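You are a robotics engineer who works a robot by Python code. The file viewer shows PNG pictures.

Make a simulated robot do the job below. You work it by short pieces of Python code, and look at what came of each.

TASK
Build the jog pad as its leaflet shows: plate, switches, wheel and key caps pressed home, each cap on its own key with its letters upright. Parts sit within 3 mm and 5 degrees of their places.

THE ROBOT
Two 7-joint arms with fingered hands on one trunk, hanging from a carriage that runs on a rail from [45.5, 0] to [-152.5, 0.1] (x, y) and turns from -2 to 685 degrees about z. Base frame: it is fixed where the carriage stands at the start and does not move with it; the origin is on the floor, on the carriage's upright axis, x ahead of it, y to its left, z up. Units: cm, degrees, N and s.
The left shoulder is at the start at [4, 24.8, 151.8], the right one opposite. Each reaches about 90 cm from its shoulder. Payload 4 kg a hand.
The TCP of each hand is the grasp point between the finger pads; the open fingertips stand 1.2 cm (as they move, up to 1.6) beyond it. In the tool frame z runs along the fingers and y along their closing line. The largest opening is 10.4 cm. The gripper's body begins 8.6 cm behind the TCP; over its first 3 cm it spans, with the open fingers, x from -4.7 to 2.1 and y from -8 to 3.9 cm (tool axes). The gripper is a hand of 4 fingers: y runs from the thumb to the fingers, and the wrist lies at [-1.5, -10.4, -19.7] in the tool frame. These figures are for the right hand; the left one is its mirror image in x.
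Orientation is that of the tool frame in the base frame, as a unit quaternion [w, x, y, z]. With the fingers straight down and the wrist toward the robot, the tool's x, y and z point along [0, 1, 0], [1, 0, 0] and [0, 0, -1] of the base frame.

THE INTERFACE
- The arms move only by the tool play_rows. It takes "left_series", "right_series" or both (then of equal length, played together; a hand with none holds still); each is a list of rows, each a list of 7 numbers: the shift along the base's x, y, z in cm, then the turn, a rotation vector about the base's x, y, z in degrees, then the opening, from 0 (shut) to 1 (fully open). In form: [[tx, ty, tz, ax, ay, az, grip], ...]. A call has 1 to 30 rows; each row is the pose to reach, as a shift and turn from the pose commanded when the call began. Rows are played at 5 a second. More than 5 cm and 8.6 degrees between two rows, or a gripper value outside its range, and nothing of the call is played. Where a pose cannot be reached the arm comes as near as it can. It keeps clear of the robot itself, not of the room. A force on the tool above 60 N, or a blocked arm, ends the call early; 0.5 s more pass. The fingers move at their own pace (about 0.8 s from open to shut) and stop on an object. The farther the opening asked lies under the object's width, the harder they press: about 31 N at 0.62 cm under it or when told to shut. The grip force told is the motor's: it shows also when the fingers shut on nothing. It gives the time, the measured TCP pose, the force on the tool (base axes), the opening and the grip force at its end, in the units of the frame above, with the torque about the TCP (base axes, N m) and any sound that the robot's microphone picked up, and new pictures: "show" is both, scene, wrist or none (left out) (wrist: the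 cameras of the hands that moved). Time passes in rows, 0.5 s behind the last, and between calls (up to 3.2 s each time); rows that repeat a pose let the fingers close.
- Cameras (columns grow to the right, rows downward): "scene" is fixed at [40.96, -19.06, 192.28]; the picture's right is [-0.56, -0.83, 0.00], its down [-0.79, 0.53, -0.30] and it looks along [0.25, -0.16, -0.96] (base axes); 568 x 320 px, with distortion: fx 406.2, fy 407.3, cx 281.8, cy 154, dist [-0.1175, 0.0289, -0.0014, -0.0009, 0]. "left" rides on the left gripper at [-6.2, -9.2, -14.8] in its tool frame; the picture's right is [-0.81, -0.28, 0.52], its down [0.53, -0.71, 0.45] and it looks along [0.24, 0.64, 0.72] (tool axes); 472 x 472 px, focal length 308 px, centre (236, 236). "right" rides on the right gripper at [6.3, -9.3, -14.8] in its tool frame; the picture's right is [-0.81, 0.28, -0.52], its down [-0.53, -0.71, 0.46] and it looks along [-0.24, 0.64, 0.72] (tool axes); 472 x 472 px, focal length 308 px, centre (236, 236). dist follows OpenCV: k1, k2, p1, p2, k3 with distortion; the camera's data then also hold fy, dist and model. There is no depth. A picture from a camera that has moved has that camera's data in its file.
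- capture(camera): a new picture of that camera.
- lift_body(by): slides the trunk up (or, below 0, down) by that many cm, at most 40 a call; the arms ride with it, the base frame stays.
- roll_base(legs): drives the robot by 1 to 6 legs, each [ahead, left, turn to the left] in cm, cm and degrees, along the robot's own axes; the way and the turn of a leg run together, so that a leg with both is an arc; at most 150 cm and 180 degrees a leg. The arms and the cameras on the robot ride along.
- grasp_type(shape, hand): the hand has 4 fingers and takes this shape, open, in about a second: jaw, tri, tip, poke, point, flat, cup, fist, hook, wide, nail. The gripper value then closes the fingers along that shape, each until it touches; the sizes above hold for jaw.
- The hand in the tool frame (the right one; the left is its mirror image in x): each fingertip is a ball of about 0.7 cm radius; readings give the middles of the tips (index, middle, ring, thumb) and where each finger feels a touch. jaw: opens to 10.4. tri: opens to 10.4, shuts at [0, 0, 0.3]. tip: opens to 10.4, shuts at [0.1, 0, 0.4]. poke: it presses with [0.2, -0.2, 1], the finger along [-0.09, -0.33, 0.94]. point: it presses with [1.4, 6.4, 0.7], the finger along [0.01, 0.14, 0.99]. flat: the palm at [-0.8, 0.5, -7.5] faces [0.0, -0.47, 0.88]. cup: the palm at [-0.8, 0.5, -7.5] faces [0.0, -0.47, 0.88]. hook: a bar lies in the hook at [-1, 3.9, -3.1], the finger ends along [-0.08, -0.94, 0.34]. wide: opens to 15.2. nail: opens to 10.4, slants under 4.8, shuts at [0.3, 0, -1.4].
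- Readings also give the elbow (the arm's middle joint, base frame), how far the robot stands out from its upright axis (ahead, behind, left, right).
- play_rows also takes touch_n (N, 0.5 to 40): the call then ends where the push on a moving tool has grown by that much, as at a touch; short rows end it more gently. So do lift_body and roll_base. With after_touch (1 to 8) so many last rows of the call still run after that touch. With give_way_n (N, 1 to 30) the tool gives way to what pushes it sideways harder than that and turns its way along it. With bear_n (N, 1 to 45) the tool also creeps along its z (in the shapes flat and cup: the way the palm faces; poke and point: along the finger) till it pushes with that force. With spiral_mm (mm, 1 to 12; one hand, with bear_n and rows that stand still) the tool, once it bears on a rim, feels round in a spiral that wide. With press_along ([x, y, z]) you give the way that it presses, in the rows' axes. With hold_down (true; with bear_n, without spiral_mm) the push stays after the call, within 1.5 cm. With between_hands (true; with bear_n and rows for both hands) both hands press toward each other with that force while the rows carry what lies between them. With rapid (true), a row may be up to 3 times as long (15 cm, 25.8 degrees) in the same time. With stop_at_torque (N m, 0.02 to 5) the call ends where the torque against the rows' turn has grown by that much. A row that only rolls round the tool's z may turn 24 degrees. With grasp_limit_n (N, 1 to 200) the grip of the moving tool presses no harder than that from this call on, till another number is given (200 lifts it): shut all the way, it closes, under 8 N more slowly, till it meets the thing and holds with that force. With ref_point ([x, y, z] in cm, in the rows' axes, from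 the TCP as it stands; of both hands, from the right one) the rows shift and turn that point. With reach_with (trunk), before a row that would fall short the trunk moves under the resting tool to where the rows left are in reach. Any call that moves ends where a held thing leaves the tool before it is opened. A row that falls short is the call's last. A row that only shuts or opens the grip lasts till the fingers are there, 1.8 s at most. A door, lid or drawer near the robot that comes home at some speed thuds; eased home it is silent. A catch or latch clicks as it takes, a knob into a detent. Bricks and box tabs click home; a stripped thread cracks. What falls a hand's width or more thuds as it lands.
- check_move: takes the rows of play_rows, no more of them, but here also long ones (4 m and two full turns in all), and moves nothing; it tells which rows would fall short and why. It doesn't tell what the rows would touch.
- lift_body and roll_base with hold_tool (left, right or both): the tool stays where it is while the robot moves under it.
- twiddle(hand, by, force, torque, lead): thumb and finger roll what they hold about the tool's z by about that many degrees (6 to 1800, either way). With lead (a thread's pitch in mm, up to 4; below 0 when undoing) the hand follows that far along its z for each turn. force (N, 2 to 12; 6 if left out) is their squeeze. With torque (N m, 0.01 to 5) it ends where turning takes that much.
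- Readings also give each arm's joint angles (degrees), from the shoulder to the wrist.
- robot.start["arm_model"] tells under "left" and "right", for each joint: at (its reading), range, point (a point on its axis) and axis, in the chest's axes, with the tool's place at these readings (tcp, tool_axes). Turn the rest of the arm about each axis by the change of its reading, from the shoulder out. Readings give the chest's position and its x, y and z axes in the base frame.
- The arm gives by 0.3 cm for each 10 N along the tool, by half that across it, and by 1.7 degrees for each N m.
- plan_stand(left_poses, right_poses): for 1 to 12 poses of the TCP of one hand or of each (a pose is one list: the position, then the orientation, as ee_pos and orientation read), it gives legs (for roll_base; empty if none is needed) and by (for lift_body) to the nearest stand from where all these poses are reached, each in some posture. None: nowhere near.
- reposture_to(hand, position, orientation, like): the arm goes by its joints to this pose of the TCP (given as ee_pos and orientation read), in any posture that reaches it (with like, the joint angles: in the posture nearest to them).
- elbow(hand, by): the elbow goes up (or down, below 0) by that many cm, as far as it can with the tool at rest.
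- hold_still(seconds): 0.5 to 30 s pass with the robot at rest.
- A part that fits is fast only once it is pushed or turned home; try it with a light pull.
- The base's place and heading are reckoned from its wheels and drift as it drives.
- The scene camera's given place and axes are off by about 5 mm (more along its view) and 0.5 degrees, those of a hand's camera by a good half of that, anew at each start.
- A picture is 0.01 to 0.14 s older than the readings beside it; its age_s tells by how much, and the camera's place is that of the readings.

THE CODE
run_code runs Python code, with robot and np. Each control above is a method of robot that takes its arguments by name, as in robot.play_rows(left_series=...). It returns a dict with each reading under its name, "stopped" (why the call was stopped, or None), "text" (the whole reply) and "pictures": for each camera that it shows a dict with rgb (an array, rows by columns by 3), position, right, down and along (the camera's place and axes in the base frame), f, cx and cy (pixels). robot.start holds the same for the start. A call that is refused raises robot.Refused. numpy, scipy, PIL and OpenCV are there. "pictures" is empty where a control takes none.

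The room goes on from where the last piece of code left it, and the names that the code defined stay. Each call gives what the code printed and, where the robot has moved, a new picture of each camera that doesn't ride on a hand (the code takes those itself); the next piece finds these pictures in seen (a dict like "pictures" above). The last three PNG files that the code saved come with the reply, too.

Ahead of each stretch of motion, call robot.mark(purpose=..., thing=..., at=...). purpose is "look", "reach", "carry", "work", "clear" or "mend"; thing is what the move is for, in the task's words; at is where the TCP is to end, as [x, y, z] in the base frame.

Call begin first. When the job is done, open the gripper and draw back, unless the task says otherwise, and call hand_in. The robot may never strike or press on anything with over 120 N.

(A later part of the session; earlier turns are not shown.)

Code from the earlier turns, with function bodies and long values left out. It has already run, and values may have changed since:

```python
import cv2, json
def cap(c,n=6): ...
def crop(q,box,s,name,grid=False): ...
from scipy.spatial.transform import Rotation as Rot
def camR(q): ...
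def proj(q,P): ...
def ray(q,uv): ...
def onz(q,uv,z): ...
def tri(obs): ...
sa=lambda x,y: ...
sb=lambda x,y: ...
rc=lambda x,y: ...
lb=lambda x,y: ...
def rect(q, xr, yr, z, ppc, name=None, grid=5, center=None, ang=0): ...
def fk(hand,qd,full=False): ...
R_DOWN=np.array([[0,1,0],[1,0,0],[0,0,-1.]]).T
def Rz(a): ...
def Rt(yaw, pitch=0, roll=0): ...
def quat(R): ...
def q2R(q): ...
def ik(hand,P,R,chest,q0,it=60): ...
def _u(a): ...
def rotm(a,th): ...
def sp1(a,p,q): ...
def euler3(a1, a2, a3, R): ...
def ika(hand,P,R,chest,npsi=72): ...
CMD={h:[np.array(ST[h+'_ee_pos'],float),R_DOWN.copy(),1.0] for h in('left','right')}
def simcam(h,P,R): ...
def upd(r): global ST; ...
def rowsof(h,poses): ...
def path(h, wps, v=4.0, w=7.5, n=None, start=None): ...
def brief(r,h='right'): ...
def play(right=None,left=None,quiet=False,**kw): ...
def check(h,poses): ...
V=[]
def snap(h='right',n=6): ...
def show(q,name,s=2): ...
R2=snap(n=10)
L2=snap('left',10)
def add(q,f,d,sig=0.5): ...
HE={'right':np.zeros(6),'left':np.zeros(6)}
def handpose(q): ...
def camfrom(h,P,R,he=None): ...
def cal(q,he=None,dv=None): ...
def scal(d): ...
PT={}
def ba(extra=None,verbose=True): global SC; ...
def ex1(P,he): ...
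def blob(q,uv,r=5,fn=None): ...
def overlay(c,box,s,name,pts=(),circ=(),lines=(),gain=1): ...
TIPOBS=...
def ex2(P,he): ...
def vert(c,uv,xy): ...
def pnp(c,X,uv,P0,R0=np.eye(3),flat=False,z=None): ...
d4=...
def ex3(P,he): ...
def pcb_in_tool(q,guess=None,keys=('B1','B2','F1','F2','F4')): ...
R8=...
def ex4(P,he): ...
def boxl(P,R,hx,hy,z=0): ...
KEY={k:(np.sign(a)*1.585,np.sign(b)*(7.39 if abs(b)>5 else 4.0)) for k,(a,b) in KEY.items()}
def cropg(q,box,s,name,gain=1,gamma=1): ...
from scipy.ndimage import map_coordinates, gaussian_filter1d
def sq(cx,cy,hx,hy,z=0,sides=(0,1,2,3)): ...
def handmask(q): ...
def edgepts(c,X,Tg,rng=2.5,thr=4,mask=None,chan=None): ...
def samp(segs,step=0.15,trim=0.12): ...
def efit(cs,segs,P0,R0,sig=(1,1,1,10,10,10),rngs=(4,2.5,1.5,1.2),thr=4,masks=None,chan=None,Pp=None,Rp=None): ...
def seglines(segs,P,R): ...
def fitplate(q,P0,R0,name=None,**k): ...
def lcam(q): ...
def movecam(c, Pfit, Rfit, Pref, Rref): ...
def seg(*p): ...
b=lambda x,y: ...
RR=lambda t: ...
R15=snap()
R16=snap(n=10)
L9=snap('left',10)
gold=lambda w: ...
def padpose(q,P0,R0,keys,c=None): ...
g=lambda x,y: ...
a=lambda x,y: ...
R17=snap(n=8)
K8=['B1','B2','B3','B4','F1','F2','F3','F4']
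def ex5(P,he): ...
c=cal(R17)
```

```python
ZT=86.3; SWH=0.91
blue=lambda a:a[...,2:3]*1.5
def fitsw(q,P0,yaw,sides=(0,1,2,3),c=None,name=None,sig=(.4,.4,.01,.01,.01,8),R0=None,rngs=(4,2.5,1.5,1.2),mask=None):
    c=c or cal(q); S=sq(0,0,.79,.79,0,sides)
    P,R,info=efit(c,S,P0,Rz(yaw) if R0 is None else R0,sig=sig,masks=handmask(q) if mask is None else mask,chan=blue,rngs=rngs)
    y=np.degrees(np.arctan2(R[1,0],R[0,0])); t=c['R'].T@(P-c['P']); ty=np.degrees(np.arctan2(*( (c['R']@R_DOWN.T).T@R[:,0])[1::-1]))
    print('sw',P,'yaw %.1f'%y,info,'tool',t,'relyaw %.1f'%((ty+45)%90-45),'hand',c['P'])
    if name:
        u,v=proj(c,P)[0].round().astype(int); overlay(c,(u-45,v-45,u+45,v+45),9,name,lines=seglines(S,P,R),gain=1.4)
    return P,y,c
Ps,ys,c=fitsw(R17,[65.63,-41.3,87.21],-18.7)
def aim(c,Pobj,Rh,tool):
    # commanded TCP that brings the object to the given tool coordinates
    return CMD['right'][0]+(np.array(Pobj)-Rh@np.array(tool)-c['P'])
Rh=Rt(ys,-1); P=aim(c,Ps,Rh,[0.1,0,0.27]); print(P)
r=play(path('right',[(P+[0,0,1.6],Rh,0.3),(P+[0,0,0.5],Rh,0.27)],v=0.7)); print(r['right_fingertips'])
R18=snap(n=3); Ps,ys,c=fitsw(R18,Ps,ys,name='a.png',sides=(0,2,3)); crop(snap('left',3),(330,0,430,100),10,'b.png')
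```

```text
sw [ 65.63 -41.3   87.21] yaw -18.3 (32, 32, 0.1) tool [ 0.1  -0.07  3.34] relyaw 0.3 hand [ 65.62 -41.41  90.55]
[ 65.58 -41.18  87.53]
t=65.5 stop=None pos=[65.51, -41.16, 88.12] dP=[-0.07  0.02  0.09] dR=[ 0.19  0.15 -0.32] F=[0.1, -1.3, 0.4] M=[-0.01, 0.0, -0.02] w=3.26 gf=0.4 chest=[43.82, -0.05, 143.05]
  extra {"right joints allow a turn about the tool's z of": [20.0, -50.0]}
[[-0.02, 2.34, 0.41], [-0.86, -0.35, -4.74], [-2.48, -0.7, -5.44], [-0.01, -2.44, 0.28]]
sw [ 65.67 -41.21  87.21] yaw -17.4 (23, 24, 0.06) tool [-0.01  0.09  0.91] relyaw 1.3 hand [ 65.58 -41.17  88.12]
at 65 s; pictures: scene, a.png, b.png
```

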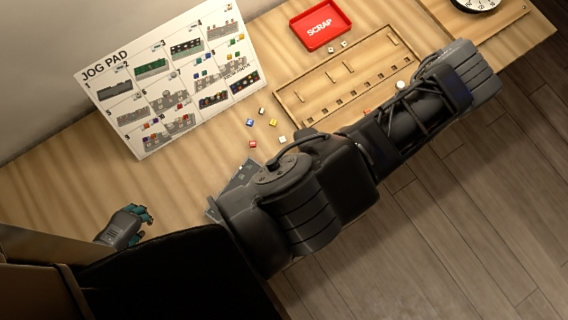

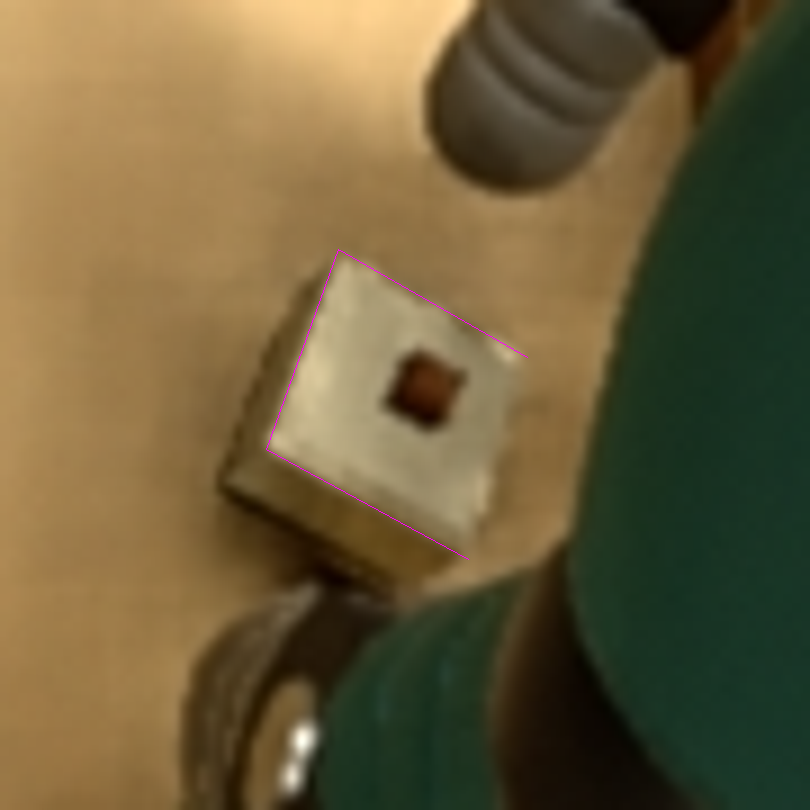

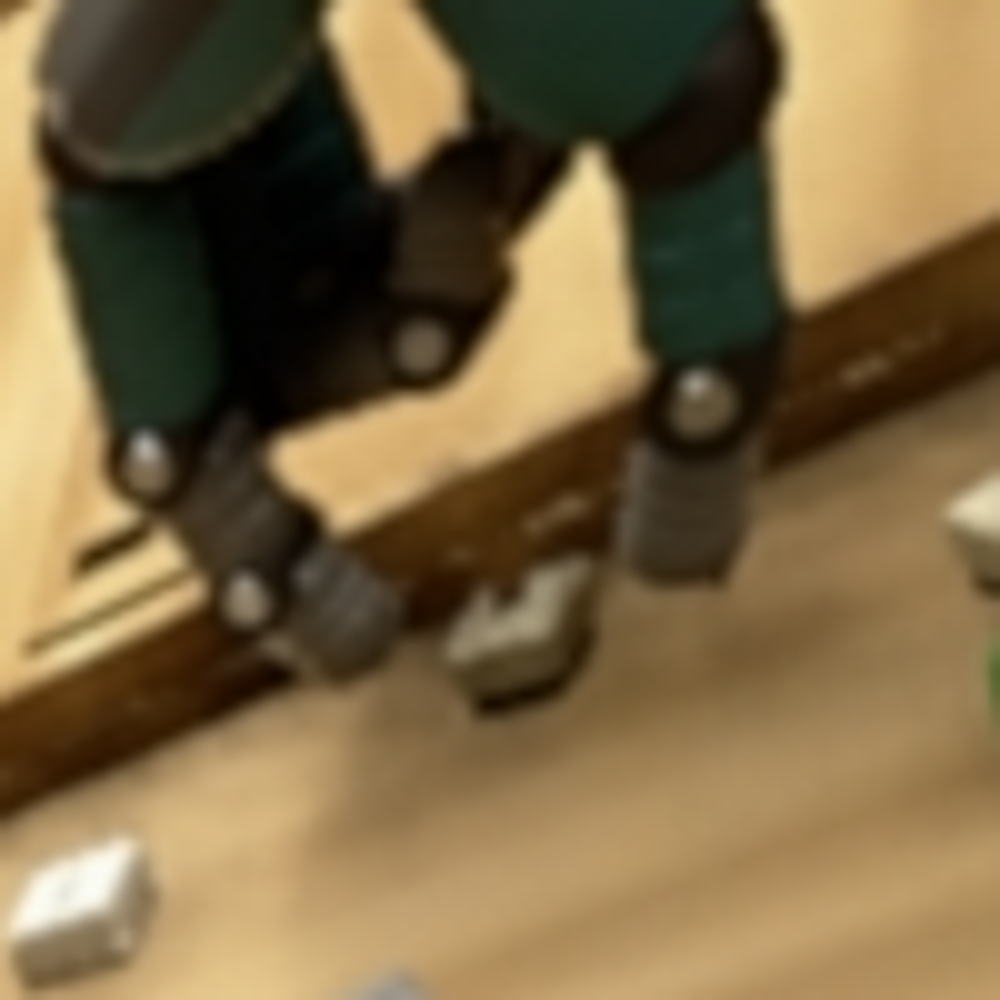

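```python
P0=CMD['right'][0]+Rh@[0,0.08,0]; g=0.24
r=play([[P0-[0,0,z],Rh,g] for z in(0.25,0.45,0.6,0.75,0.9)],touch_n=2.0); print(r['right_fingertips'])
R19=snap(n=3); Ps,ys,c=fitsw(R19,Ps,ys,sides=(0,2,3))
P=CMD['right'][0]
r=play([[P,Rh,0]],grasp_limit_n=5); print(r['right_fingertips'])
R20=snap(n=3); Ps,ys,c=fitsw(R20,Ps,ys,name='a.png',sides=(0,3)); crop(snap('left',3),(330,0,430,100),10,'b.png')
```

```text
t=67.3 stop=stopped in row 5 (right hand): the force on the tool changed by as much as was asked; the commanded pose now lies on the row's line, as far along as the tool got pos=[65.73, -41.29, 87.22] dP=[0. 0. 0.] dR=[ 0.19  0.15 -0.32] F=[1.0, -0.4, 2.9] M=[0.04, 0.05, -0.03] w=2.39 gf=0.0 chest=[43.84, -0.07, 143.05]
  extra {'right_touch': [None, None, None, [0.45, -2.22, 1.21]], "right joints allow a turn about the tool's z of": [20.0, -50.0], 'stopped in row 5 (right hand)': "the force on the tool changed by as much as was asked; the commanded pose now lies on the row's line, as far along as the tool got"}
[[0.04, 1.94, 0.44], [-0.86, -0.35, -4.74], [-2.5, -0.71, -5.57], [-0.05, -2.07, 0.26]]
sw [ 65.6  -41.23  87.21] yaw -17.6 (22, 24, 0.11) tool [-0.01 -0.18  0.03] relyaw 1.0 hand [ 65.77 -41.28  87.24]
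t=68.6 stop=None pos=[65.6, -41.17, 87.28] dP=[-0.13  0.12  0.06] dR=[ 0.28  0.22 -0.23] F=[-0.4, 0.6, 3.5] M=[0.05, 0.1, 0.01] w=0.88 gf=5.4 chest=[43.81, -0.05, 143.05]
  extra {'left_mean force': [0.12, -0.13, -0.22], 'right_mean force': [-1.15, 0.7, 4.22], 'right_touch': [[0.19, 0.61, 0.45], None, None, [0.21, -1.29, 0.78]], "right joints allow a turn about the tool's z of": [20.0, -50.0]}
[[0.11, 1.06, 0.4], [-0.88, -0.39, -4.94], [-2.56, -0.68, -5.88], [-0.04, -1.55, 0.25]]
sw [ 65.46 -41.15  87.21] yaw -16.3 (16, 16, 0.09) tool [ 0.   -0.21  0.04] relyaw 2.2 hand [ 65.66 -41.22  87.25]
at 69 s; pictures: scene, a.png, b.png
```

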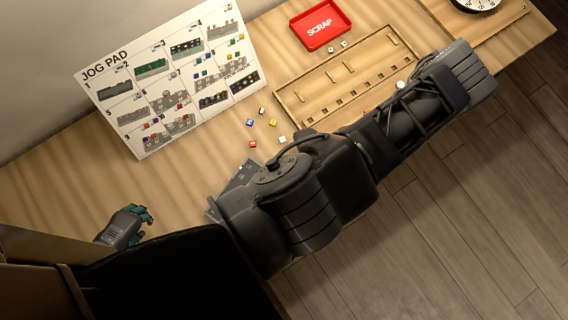

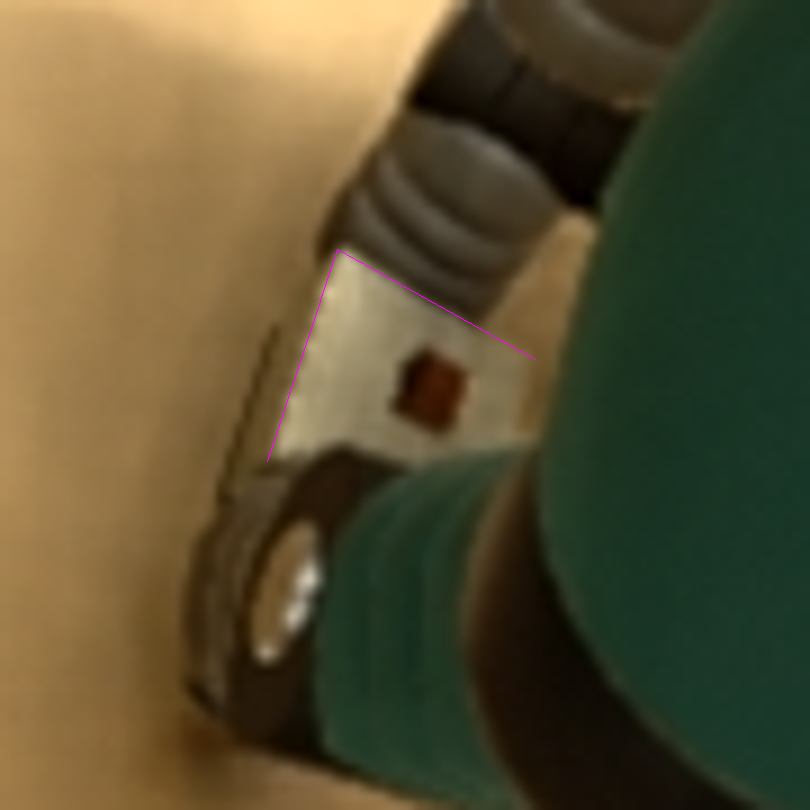

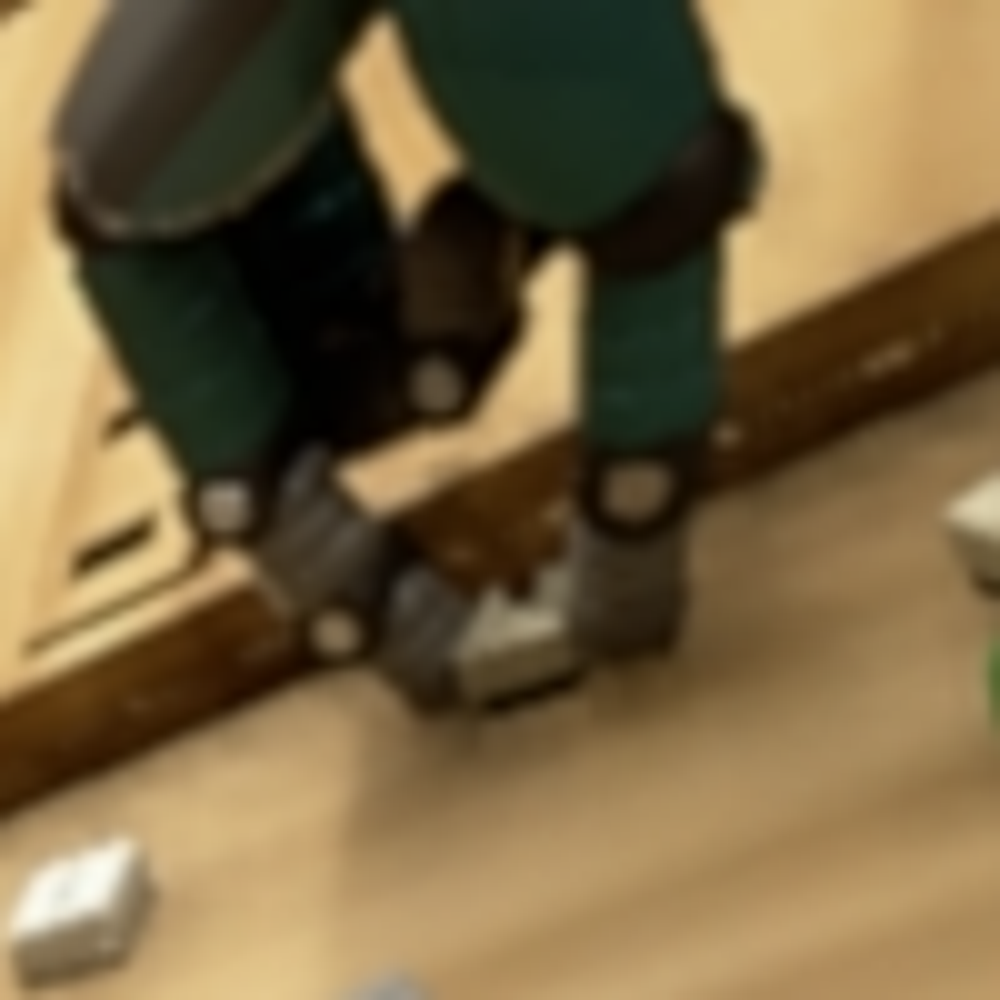

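```python
robot.mark(purpose='mend',thing='switch',at=[65.6,-41.2,87.5])
Rh=Rt(-16.8,1); P=CMD['right'][0]+[0,0,0.36]
r=play([[CMD['right'][0]+[0,0,.1],CMD['right'][1],0.21],[P,Rh,0.21],[P,Rh,0.21],[P,Rh,0.0]],grasp_limit_n=5); print(r['right_fingertips'])
R21=snap(n=3); Ps,ys,c=fitsw(R21,Ps,ys,name='a.png',sides=(0,3))
robot.mark(purpose='carry',thing='switch',at=[65.3,-13.5,89.2])
r=play([[P+[0,0,z],Rh,0.0] for z in(0.4,1.2,2.2)]); print(r['right_fingertips'])
R22=snap(n=3); c2=cal(R22); tS=c['R'].T@(Ps-c['P']); Ps2,ys2,c2=fitsw(R22,c2['P']+c2['R']@tS,ys,name='b.png',sides=(0,3)); crop(snap('left',3),(330,0,430,100),10,'c.png')
```

```text
t=70.7 stop=None pos=[65.66, -41.21, 87.49] dP=[-0.07  0.08 -0.09] dR=[-0.12  0.16  0.13] F=[-0.1, -0.6, 0.6] M=[-0.01, 0.0, 0.03] w=1.12 gf=4.5 chest=[43.82, -0.05, 143.05]
  extra {'left_mean force': [-0.01, -0.08, 0.1], 'right_mean force': [0.1, -0.05, -0.04], 'right_touch': [[0.05, 0.78, 0.44], None, None, [-0.01, -0.69, 0.28]], "right joints allow a turn about the tool's z of": [20.0, -50.0]}
[[0.08, 1.32, 0.4], [-0.82, -0.33, -5.21], [-2.52, -0.76, -6.06], [0.02, -1.35, 0.34]]
sw [ 65.68 -41.1   87.21] yaw -14.5 (16, 16, 0.12) tool [ 0.1  -0.07  0.21] relyaw 2.2 hand [ 65.72 -41.21  87.41]
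t=71.8 stop=None pos=[65.72, -41.27, 89.75] dP=[-0.01  0.02 -0.03] dR=[-0.12  0.16  0.13] F=[0.1, -0.1, 0.1] M=[0.02, -0.03, 0.02] w=1.12 gf=4.8 chest=[43.82, -0.05, 143.05]
  extra {'right_touch': [[0.01, 0.79, 0.36], None, None, [-0.01, -0.66, 0.32]], "right joints allow a turn about the tool's z of": [10.0, -40.0]}
[[0.08, 1.32, 0.4], [-0.78, -0.33, -5.66], [-2.57, -0.5, -6.39], [0.02, -1.35, 0.34]]
sw [ 65.71 -41.15  89.49] yaw -15.1 (15, 16, 0.16) tool [ 0.11 -0.06  0.21] relyaw 1.7 hand [ 65.74 -41.28  89.7 ]
at 72 s; pictures: scene, a.png, b.png, c.png
```

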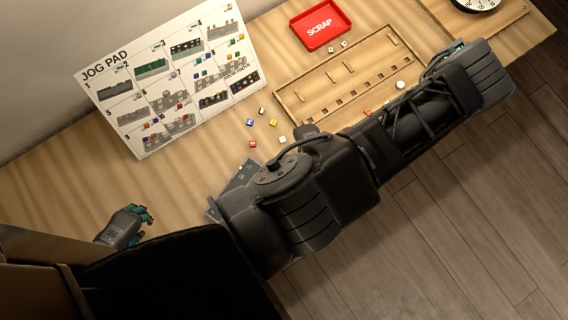

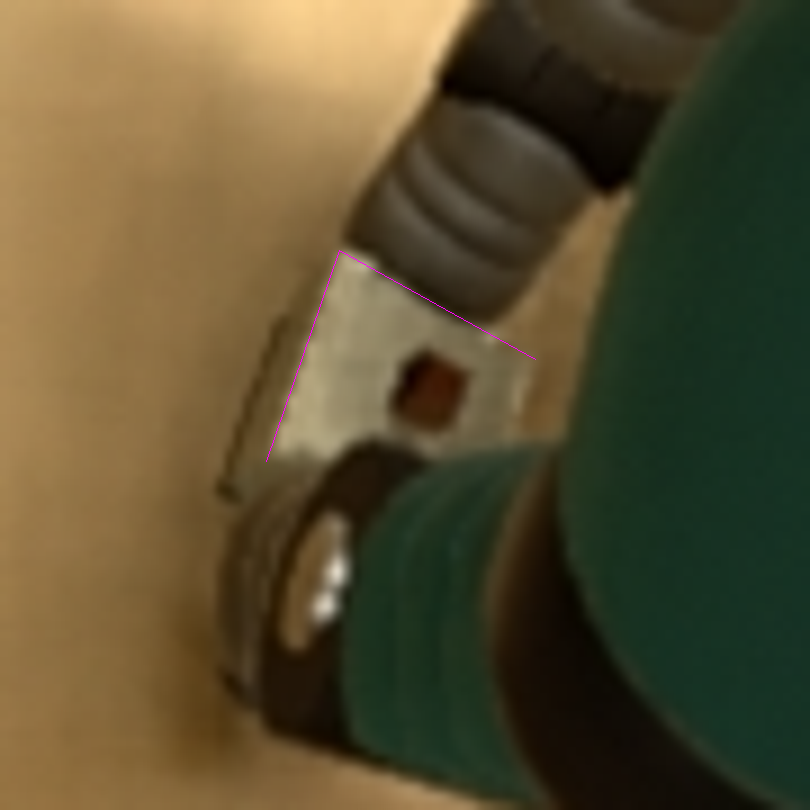

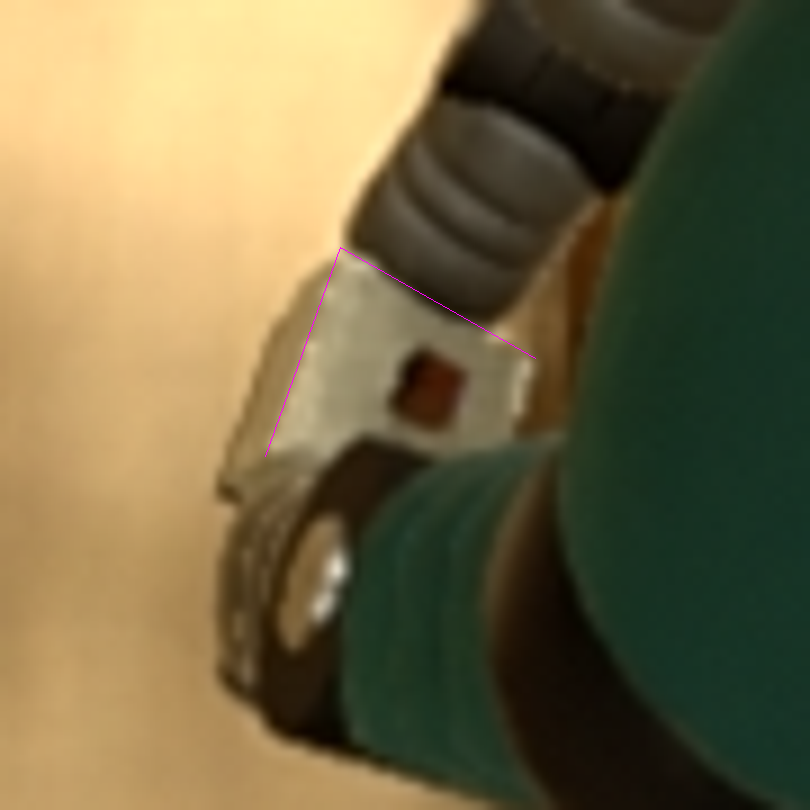

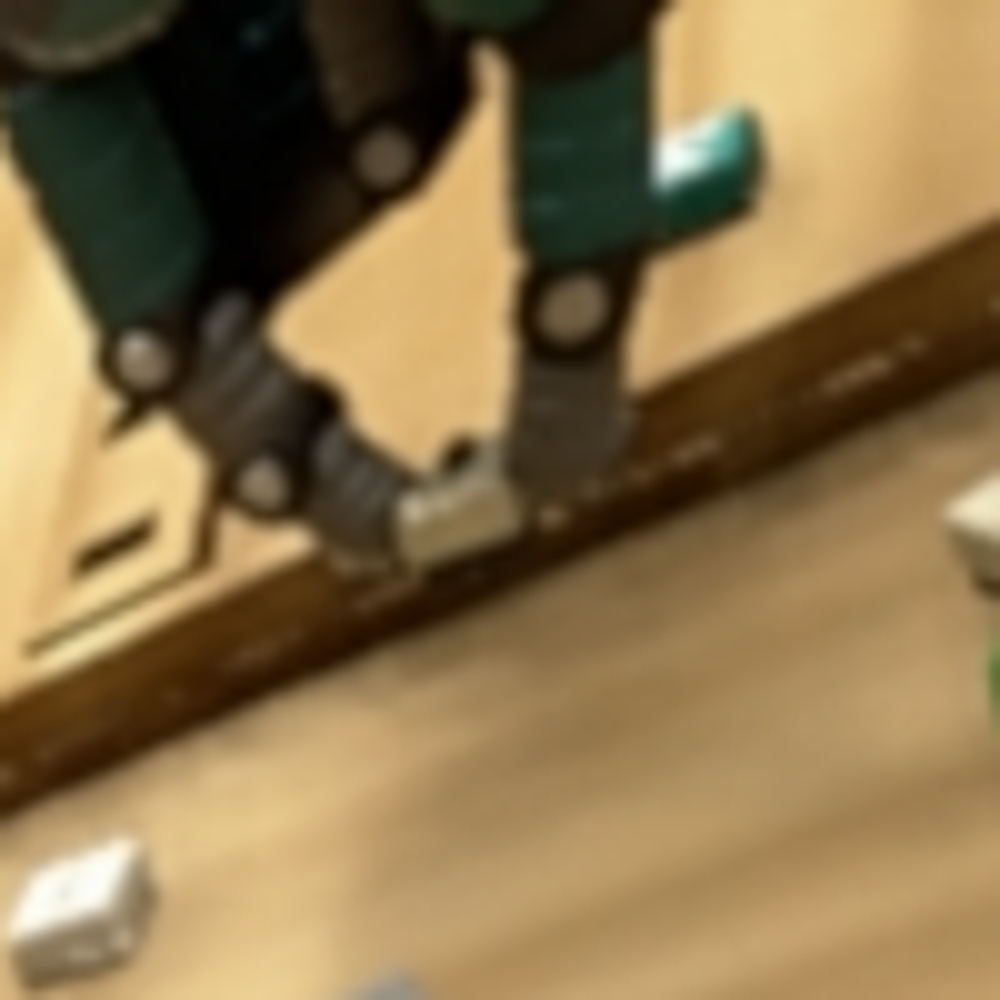

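```python
AP=np.array([66.30,-20.99,88.07]); AY=20.05
def keyP(k,z=0): return AP+Rz(AY)@[*KEY[k],z]
Rh=Rt(AY-1.9,1); tS=np.array([0.07,0.0,0.28]); P=keyP('B1',1.13+0.4)-Rh@tS; print(P)
pp=path('right',[((65.7,-38,91.6),Rt(-13,1),0),((65.6,-19,92.0),Rt(13,1),0),(P+[0,0,1.2],Rh,0),(P,Rh,0)],v=3.8); print(len(pp))
r=play(pp)
R23=snap(n=5); cropg(R23,(120,220,440,472),5,'a.png',1.2,0.7); L11=snap('left',5); cropg(L11,(300,100,460,240),9,'b.png',1,0.8)
```

```text
[ 65.28 -13.57  89.88]
10
t=74.2 stop=None pos=[65.21, -13.49, 89.73] dP=[-0.07  0.08 -0.15] dR=[-0.28  0.19 -0.08] F=[-0.2, 0.5, -0.5] M=[0.04, -0.02, 0.04] w=1.13 gf=4.6 chest=[43.77, -0.06, 143.27]
  extra {'right_touch': [[0.06, 0.65, 0.39], None, None, [0.11, -0.73, 0.37]], "right joints allow a turn about the tool's z of": [120.0, -60.0]}
at 74 s; pictures: scene, a.png, b.png
```

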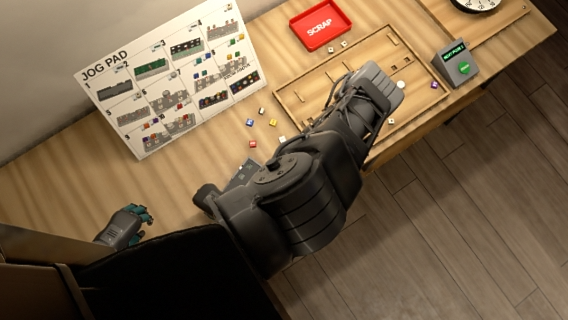

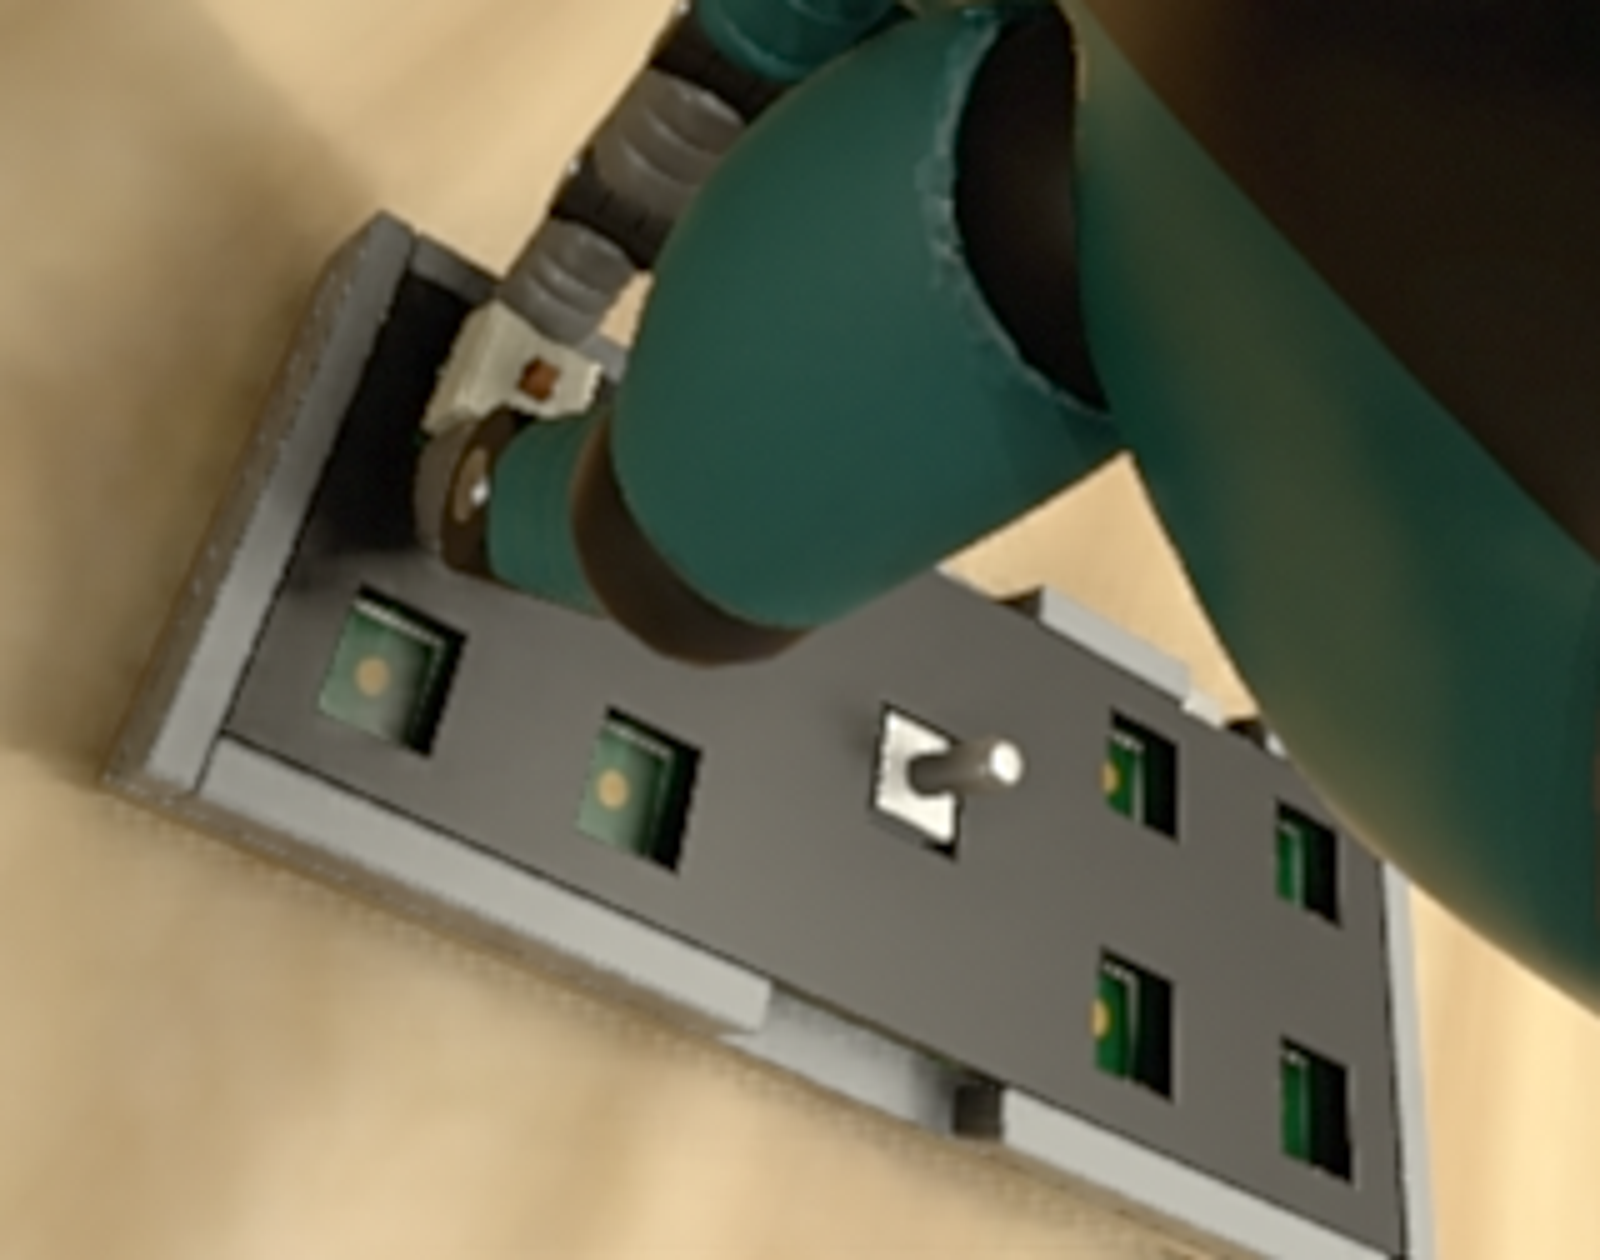

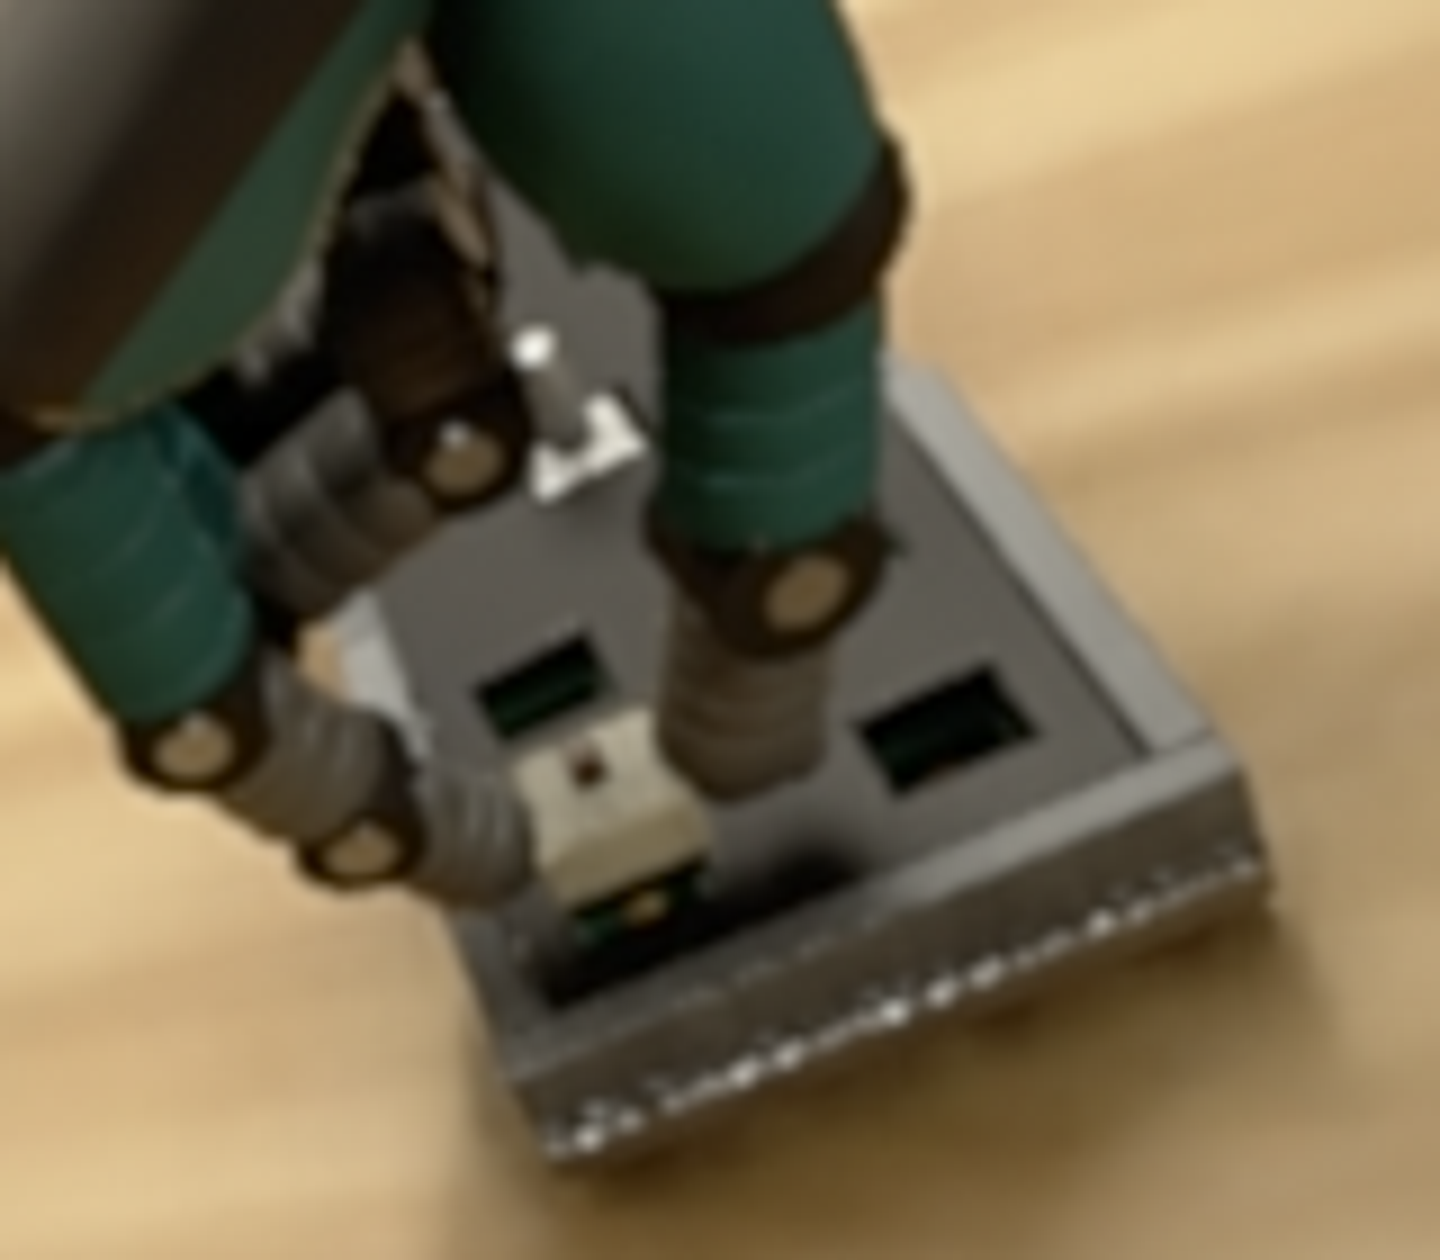

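```python
HM=np.zeros((472,472),np.uint8)
cv2.fillPoly(HM,[np.array([(298,150),(335,150),(400,170),(472,184),(472,430),(440,428),(398,402),(346,318),(286,350),(265,358),(238,348),(203,338),(198,305),(200,298),(213,276),(233,243),(253,213),(283,183)],np.int32)],1); HM=HM>0
def edge1(c,X,Tg,rng=2.0,thr=10,mask=None,chan=None):
    # first colour change met when coming from the reference side (-s)
    uv=proj(c,X); t=proj(c,X+0.01*Tg)-uv; t/=np.linalg.norm(t,axis=1)[:,None]; n=np.c_[-t[:,1],t[:,0]]
    s=np.arange(-rng-1.5,rng+2.01,0.25); pp=uv[:,None,:]+s[None,:,None]*n[:,None,:]-.5
    img=c['f32'] if chan is None else chan(c['f32'])
    prof=np.stack([sum(map_coordinates(img[...,k],[pp[...,1]+o*t[:,None,1],pp[...,0]+o*t[:,None,0]],order=1,mode='nearest') for o in(-.7,0,.7))/3 for k in range(img.shape[2])],-1)
    g=np.linalg.norm(gaussian_filter1d(prof,1.6,axis=1,order=1),axis=2)*4
    off=np.zeros(len(X)); ok=np.zeros(len(X),bool); gg=np.zeros(len(X))
    for i in range(len(X)):
        gi=g[i]; m=gi[5:-5].max()
        for j in range(5,len(s)-7):
            if gi[j]>=gi[j-1] and gi[j]>=gi[j+1] and gi[j]>max(thr,0.33*m):
                off[i]=s[j]+0.25*np.clip(0.5*(gi[j-1]-gi[j+1])/(gi[j-1]-2*gi[j]+gi[j+1]-1e-9),-1,1); ok[i]=True; gg[i]=gi[j]; break
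    ok&=(uv>3).all(1)&(uv<468).all(1)
    if mask is not None: ok&=~mask[uv[:,1].clip(0,471).astype(int),uv[:,0].clip(0,471).astype(int)]
    return uv+off[:,None]*n,n,ok,gg
_edge0=edgepts
def efit1(*a,**k):
    global edgepts
    edgepts=edge1
    try: return efit(*a,**k)
    finally: edgepts=_edge0
FILLED=set()
def holes(h=0.71): return sum([sq(*KEY[k],h,h,0) for k in K8 if k not in FILLED],[])
def fitasm(q,name=None,skip=(),c=None,mask=HM,sig=(.2,.2,.1,.12,.12,.4),extra=[]):
    c=c or cal(q); S=sum([sq(*KEY[k],.71,.71,0) for k in K8 if k not in FILLED and k not in skip],[])+extra
    P,R,info=efit1(c,S,AP,Rz(AY),sig=sig,masks=mask,thr=3,rngs=(3,2,1.3,1.0))
    print('asm d',P-AP,Rot.from_matrix(R@Rz(-AY)).as_rotvec(degrees=True),info)
    c2=movecam(c,P,R,AP,Rz(AY))
    if name: overlay(c2,(60,170,440,472),4.2,name,lines=seglines(S,AP,Rz(AY)),gain=1.6)
    return c2
cR=fitasm(R23,'a.png',skip=('B1',))
for q in(R15,R16): fitasm(q,skip=('B3','F3','B4'),mask=None)
cL=fitasm(L11,c=lcam(L11),skip=('B1','F2','B3','B4','F3','F4'),mask=None,sig=(.1,.1,.05,.05,.05,.1))
fitasm(L9,c=lcam(L9),mask=None,sig=(.1,.1,.05,.05,.05,.1));
Ps,ys,_=fitsw(R23,cR['P']+cR['R']@tS,AY,c=cR,sides=(0,3),name='b.png'); print('off',Rz(-AY)@(Ps-keyP('B1')))
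def swlines(P,R): 
    return [boxl(P,R,.79,.79),boxl(P,R,.79,.79,-.56),boxl(P,R,.2,.2,.45)]
overlay(cL,(345,165,405,220),20,'c.png',lines=swlines(Ps,Rz(ys))+[boxl(keyP(k),Rz(AY),.71,.71) for k in('B1','B2','F1')],gain=1.5)
```

```text
asm d [0.02 0.05 0.02] [ 0.02 -0.05  0.08] (167, 196, 0.19)
asm d [-0.07 -0.07 -0.03] [0.11 0.02 0.03] (137, 140, 0.12)
asm d [-0.05 -0.02  0.06] [ 0.06 -0.02 -0.02] (138, 140, 0.18)
asm d [ 0.08  0.07 -0.04] [0.   0.01 0.06] (55, 56, 0.26)
asm d [ 0.06  0.05 -0.01] [0.03 0.   0.08] (220, 224, 0.39)
sw [ 65.19 -13.49  89.37] yaw 16.9 (15, 16, 0.16) tool [ 0.11 -0.05  0.28] relyaw -1.0 hand [ 65.27 -13.58  89.65]
off [-0.06  0.04  1.3 ]
at 74 s; pictures: a.png, b.png, c.png
```

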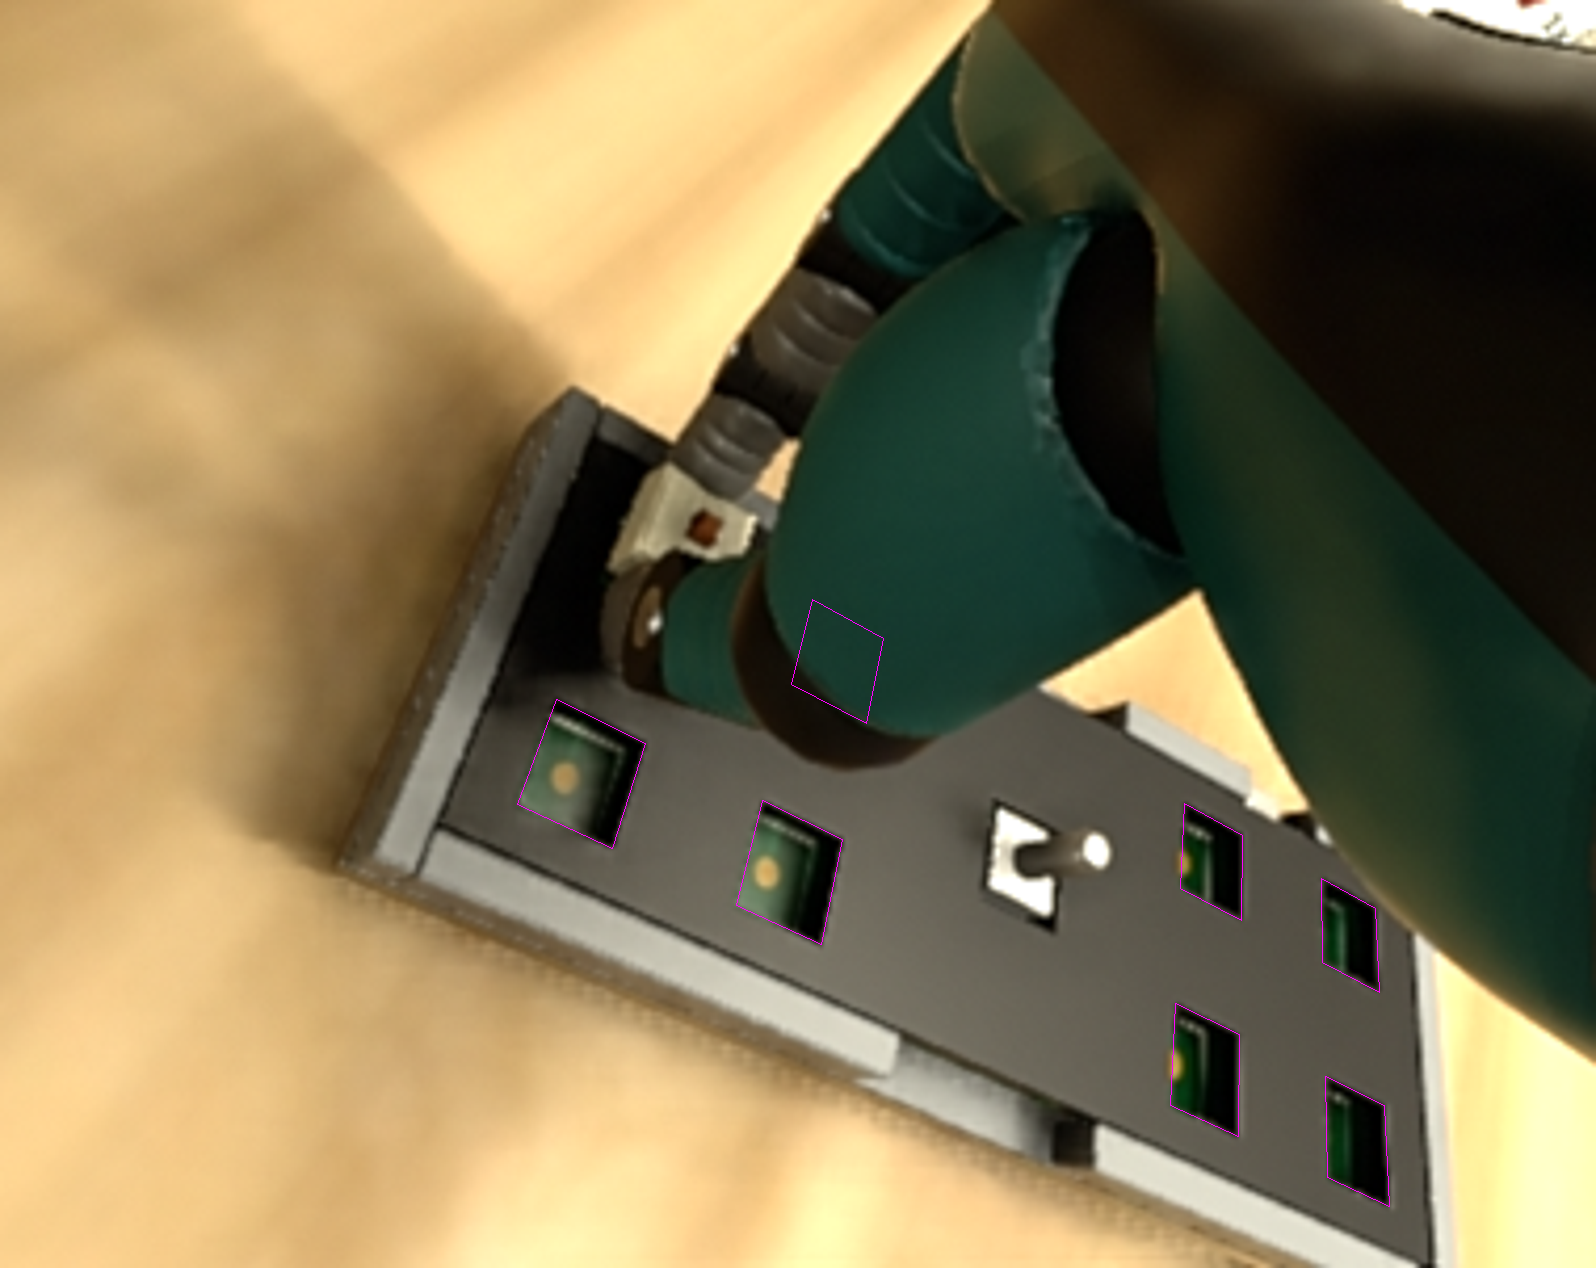

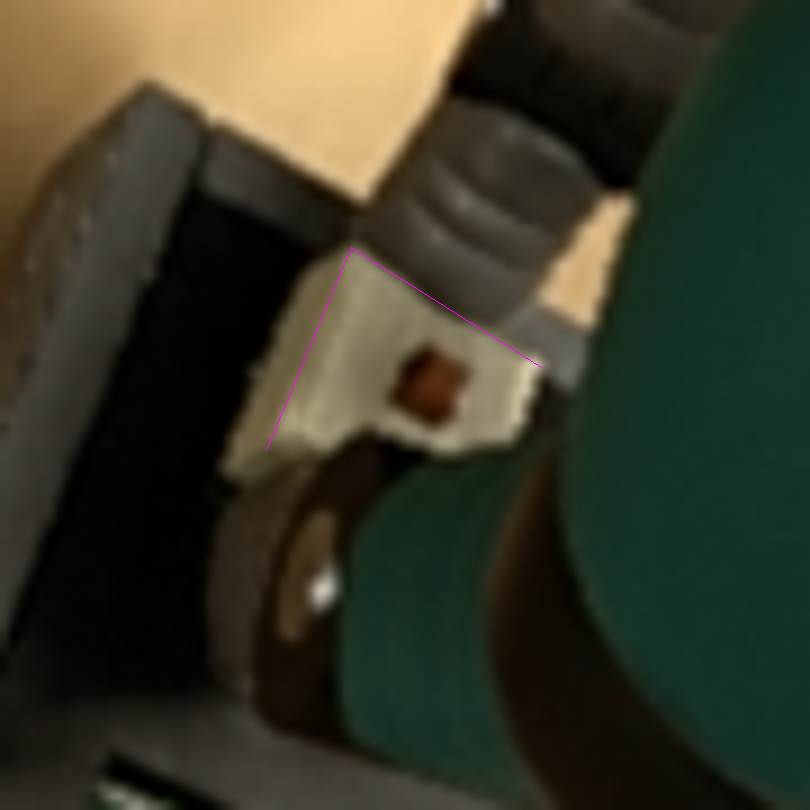

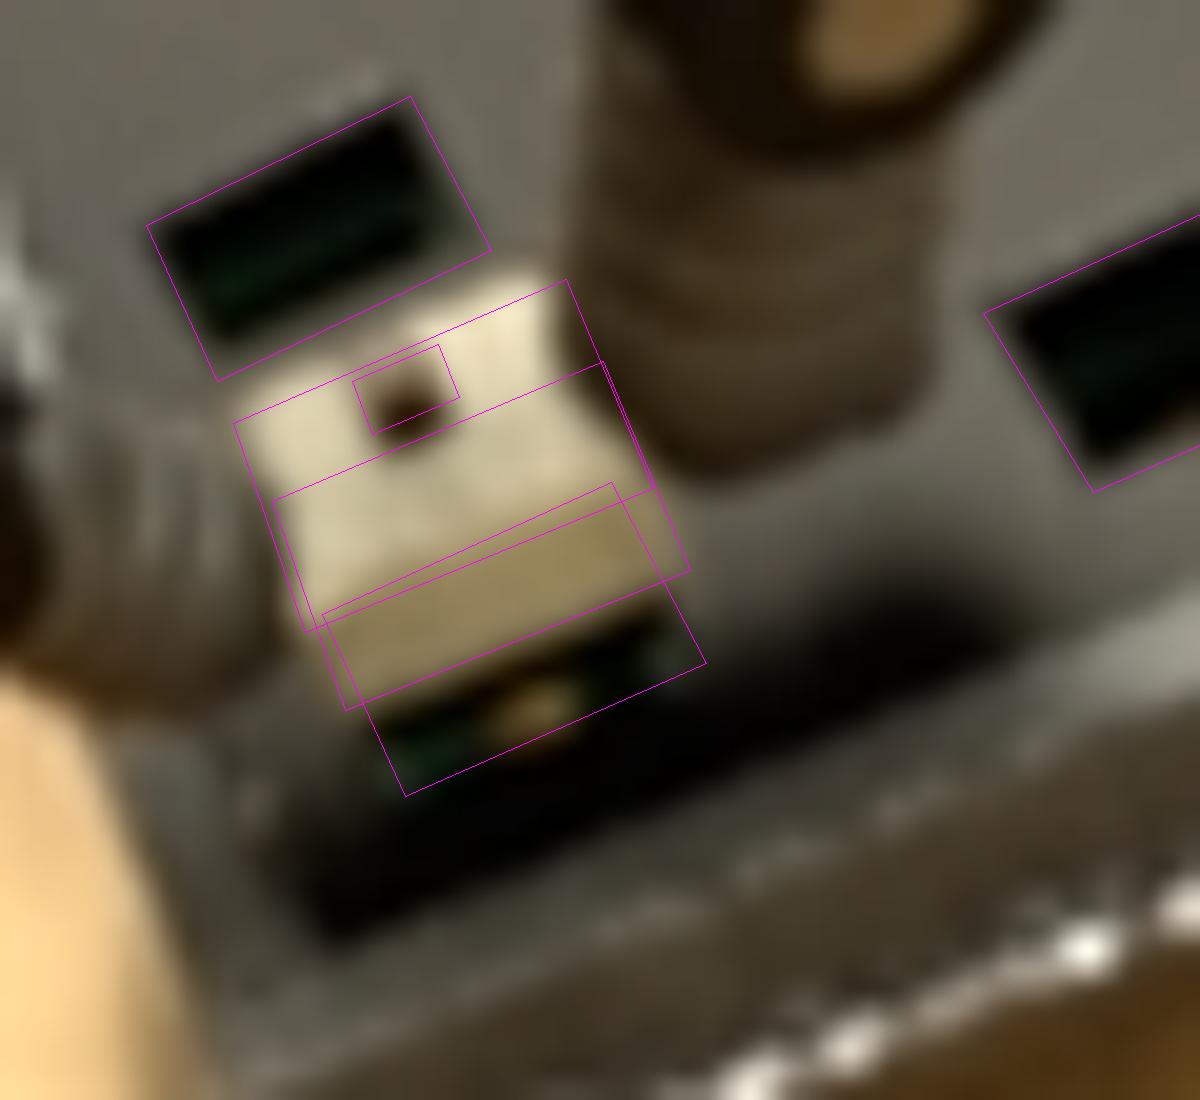

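```python
P=CMD['right'][0]+Rz(AY)@[0.03,-0.04,0]; Rh=Rt(AY-0.1,1)
r=play([[P-[0,0,z],Rh,0] for z in(0.05,0.17,0.3,0.42,0.54,0.66,0.8)],touch_n=2.0); print(r['right_fingertips'])
R24=snap(n=5); cR=fitasm(R24,skip=('B1',)); Ps,ys,_=fitsw(R24,cR['P']+cR['R']@tS,AY,c=cR,sides=(0,3),name='b.png'); print('off',Rz(-AY)@(Ps-keyP('B1')))
L12=snap('left',5); cL=fitasm(L12,c=lcam(L12),skip=('B1','F2','B3','B4','F3','F4'),mask=None,sig=(.1,.1,.05,.05,.05,.1))
overlay(cL,(345,165,405,220),16,'c.png',lines=swlines(Ps,Rz(ys))[:2]+[boxl(keyP(k),Rz(AY),.71,.71) for k in('B1','B2','F1')],gain=1.5)
```

```text
t=76.0 stop=stopped in row 7 (right hand): the force on the tool changed by as much as was asked; the commanded pose now lies on the row's line, as far along as the tool got pos=[65.23, -13.63, 89.32] dP=[0. 0. 0.] dR=[-0.08  0.05 -0.16] F=[1.8, 0.2, 0.8] M=[-0.01, -0.05, 0.02] w=1.17 gf=4.7 chest=[43.8, -0.08, 143.09]
  extra {'right_touch': [[0.08, 0.96, 0.45], None, None, [0.15, -0.72, 0.36]], "right joints allow a turn about the tool's z of": [120.0, -60.0], 'stopped in row 7 (right hand)': "the force on the tool changed by as much as was asked; the commanded pose now lies on the row's line, as far along as the tool got"}
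[[0.08, 1.32, 0.4], [-0.78, -0.33, -5.66], [-2.57, -0.5, -6.39], [0.14, -1.24, 0.27]]
asm d [-0.05  0.01  0.02] [ 0.06 -0.02  0.09] (167, 196, 0.19)
sw [ 65.25 -13.56  89.02] yaw 18.9 (16, 16, 0.15) tool [ 0.12 -0.04  0.28] relyaw -0.8 hand [ 65.33 -13.65  89.3 ]
off [-0.02 -0.05  0.95]
asm d [ 0.07 -0.01 -0.01] [0.01 0.   0.04] (56, 56, 0.35)
at 76 s; pictures: scene, b.png, c.png
```

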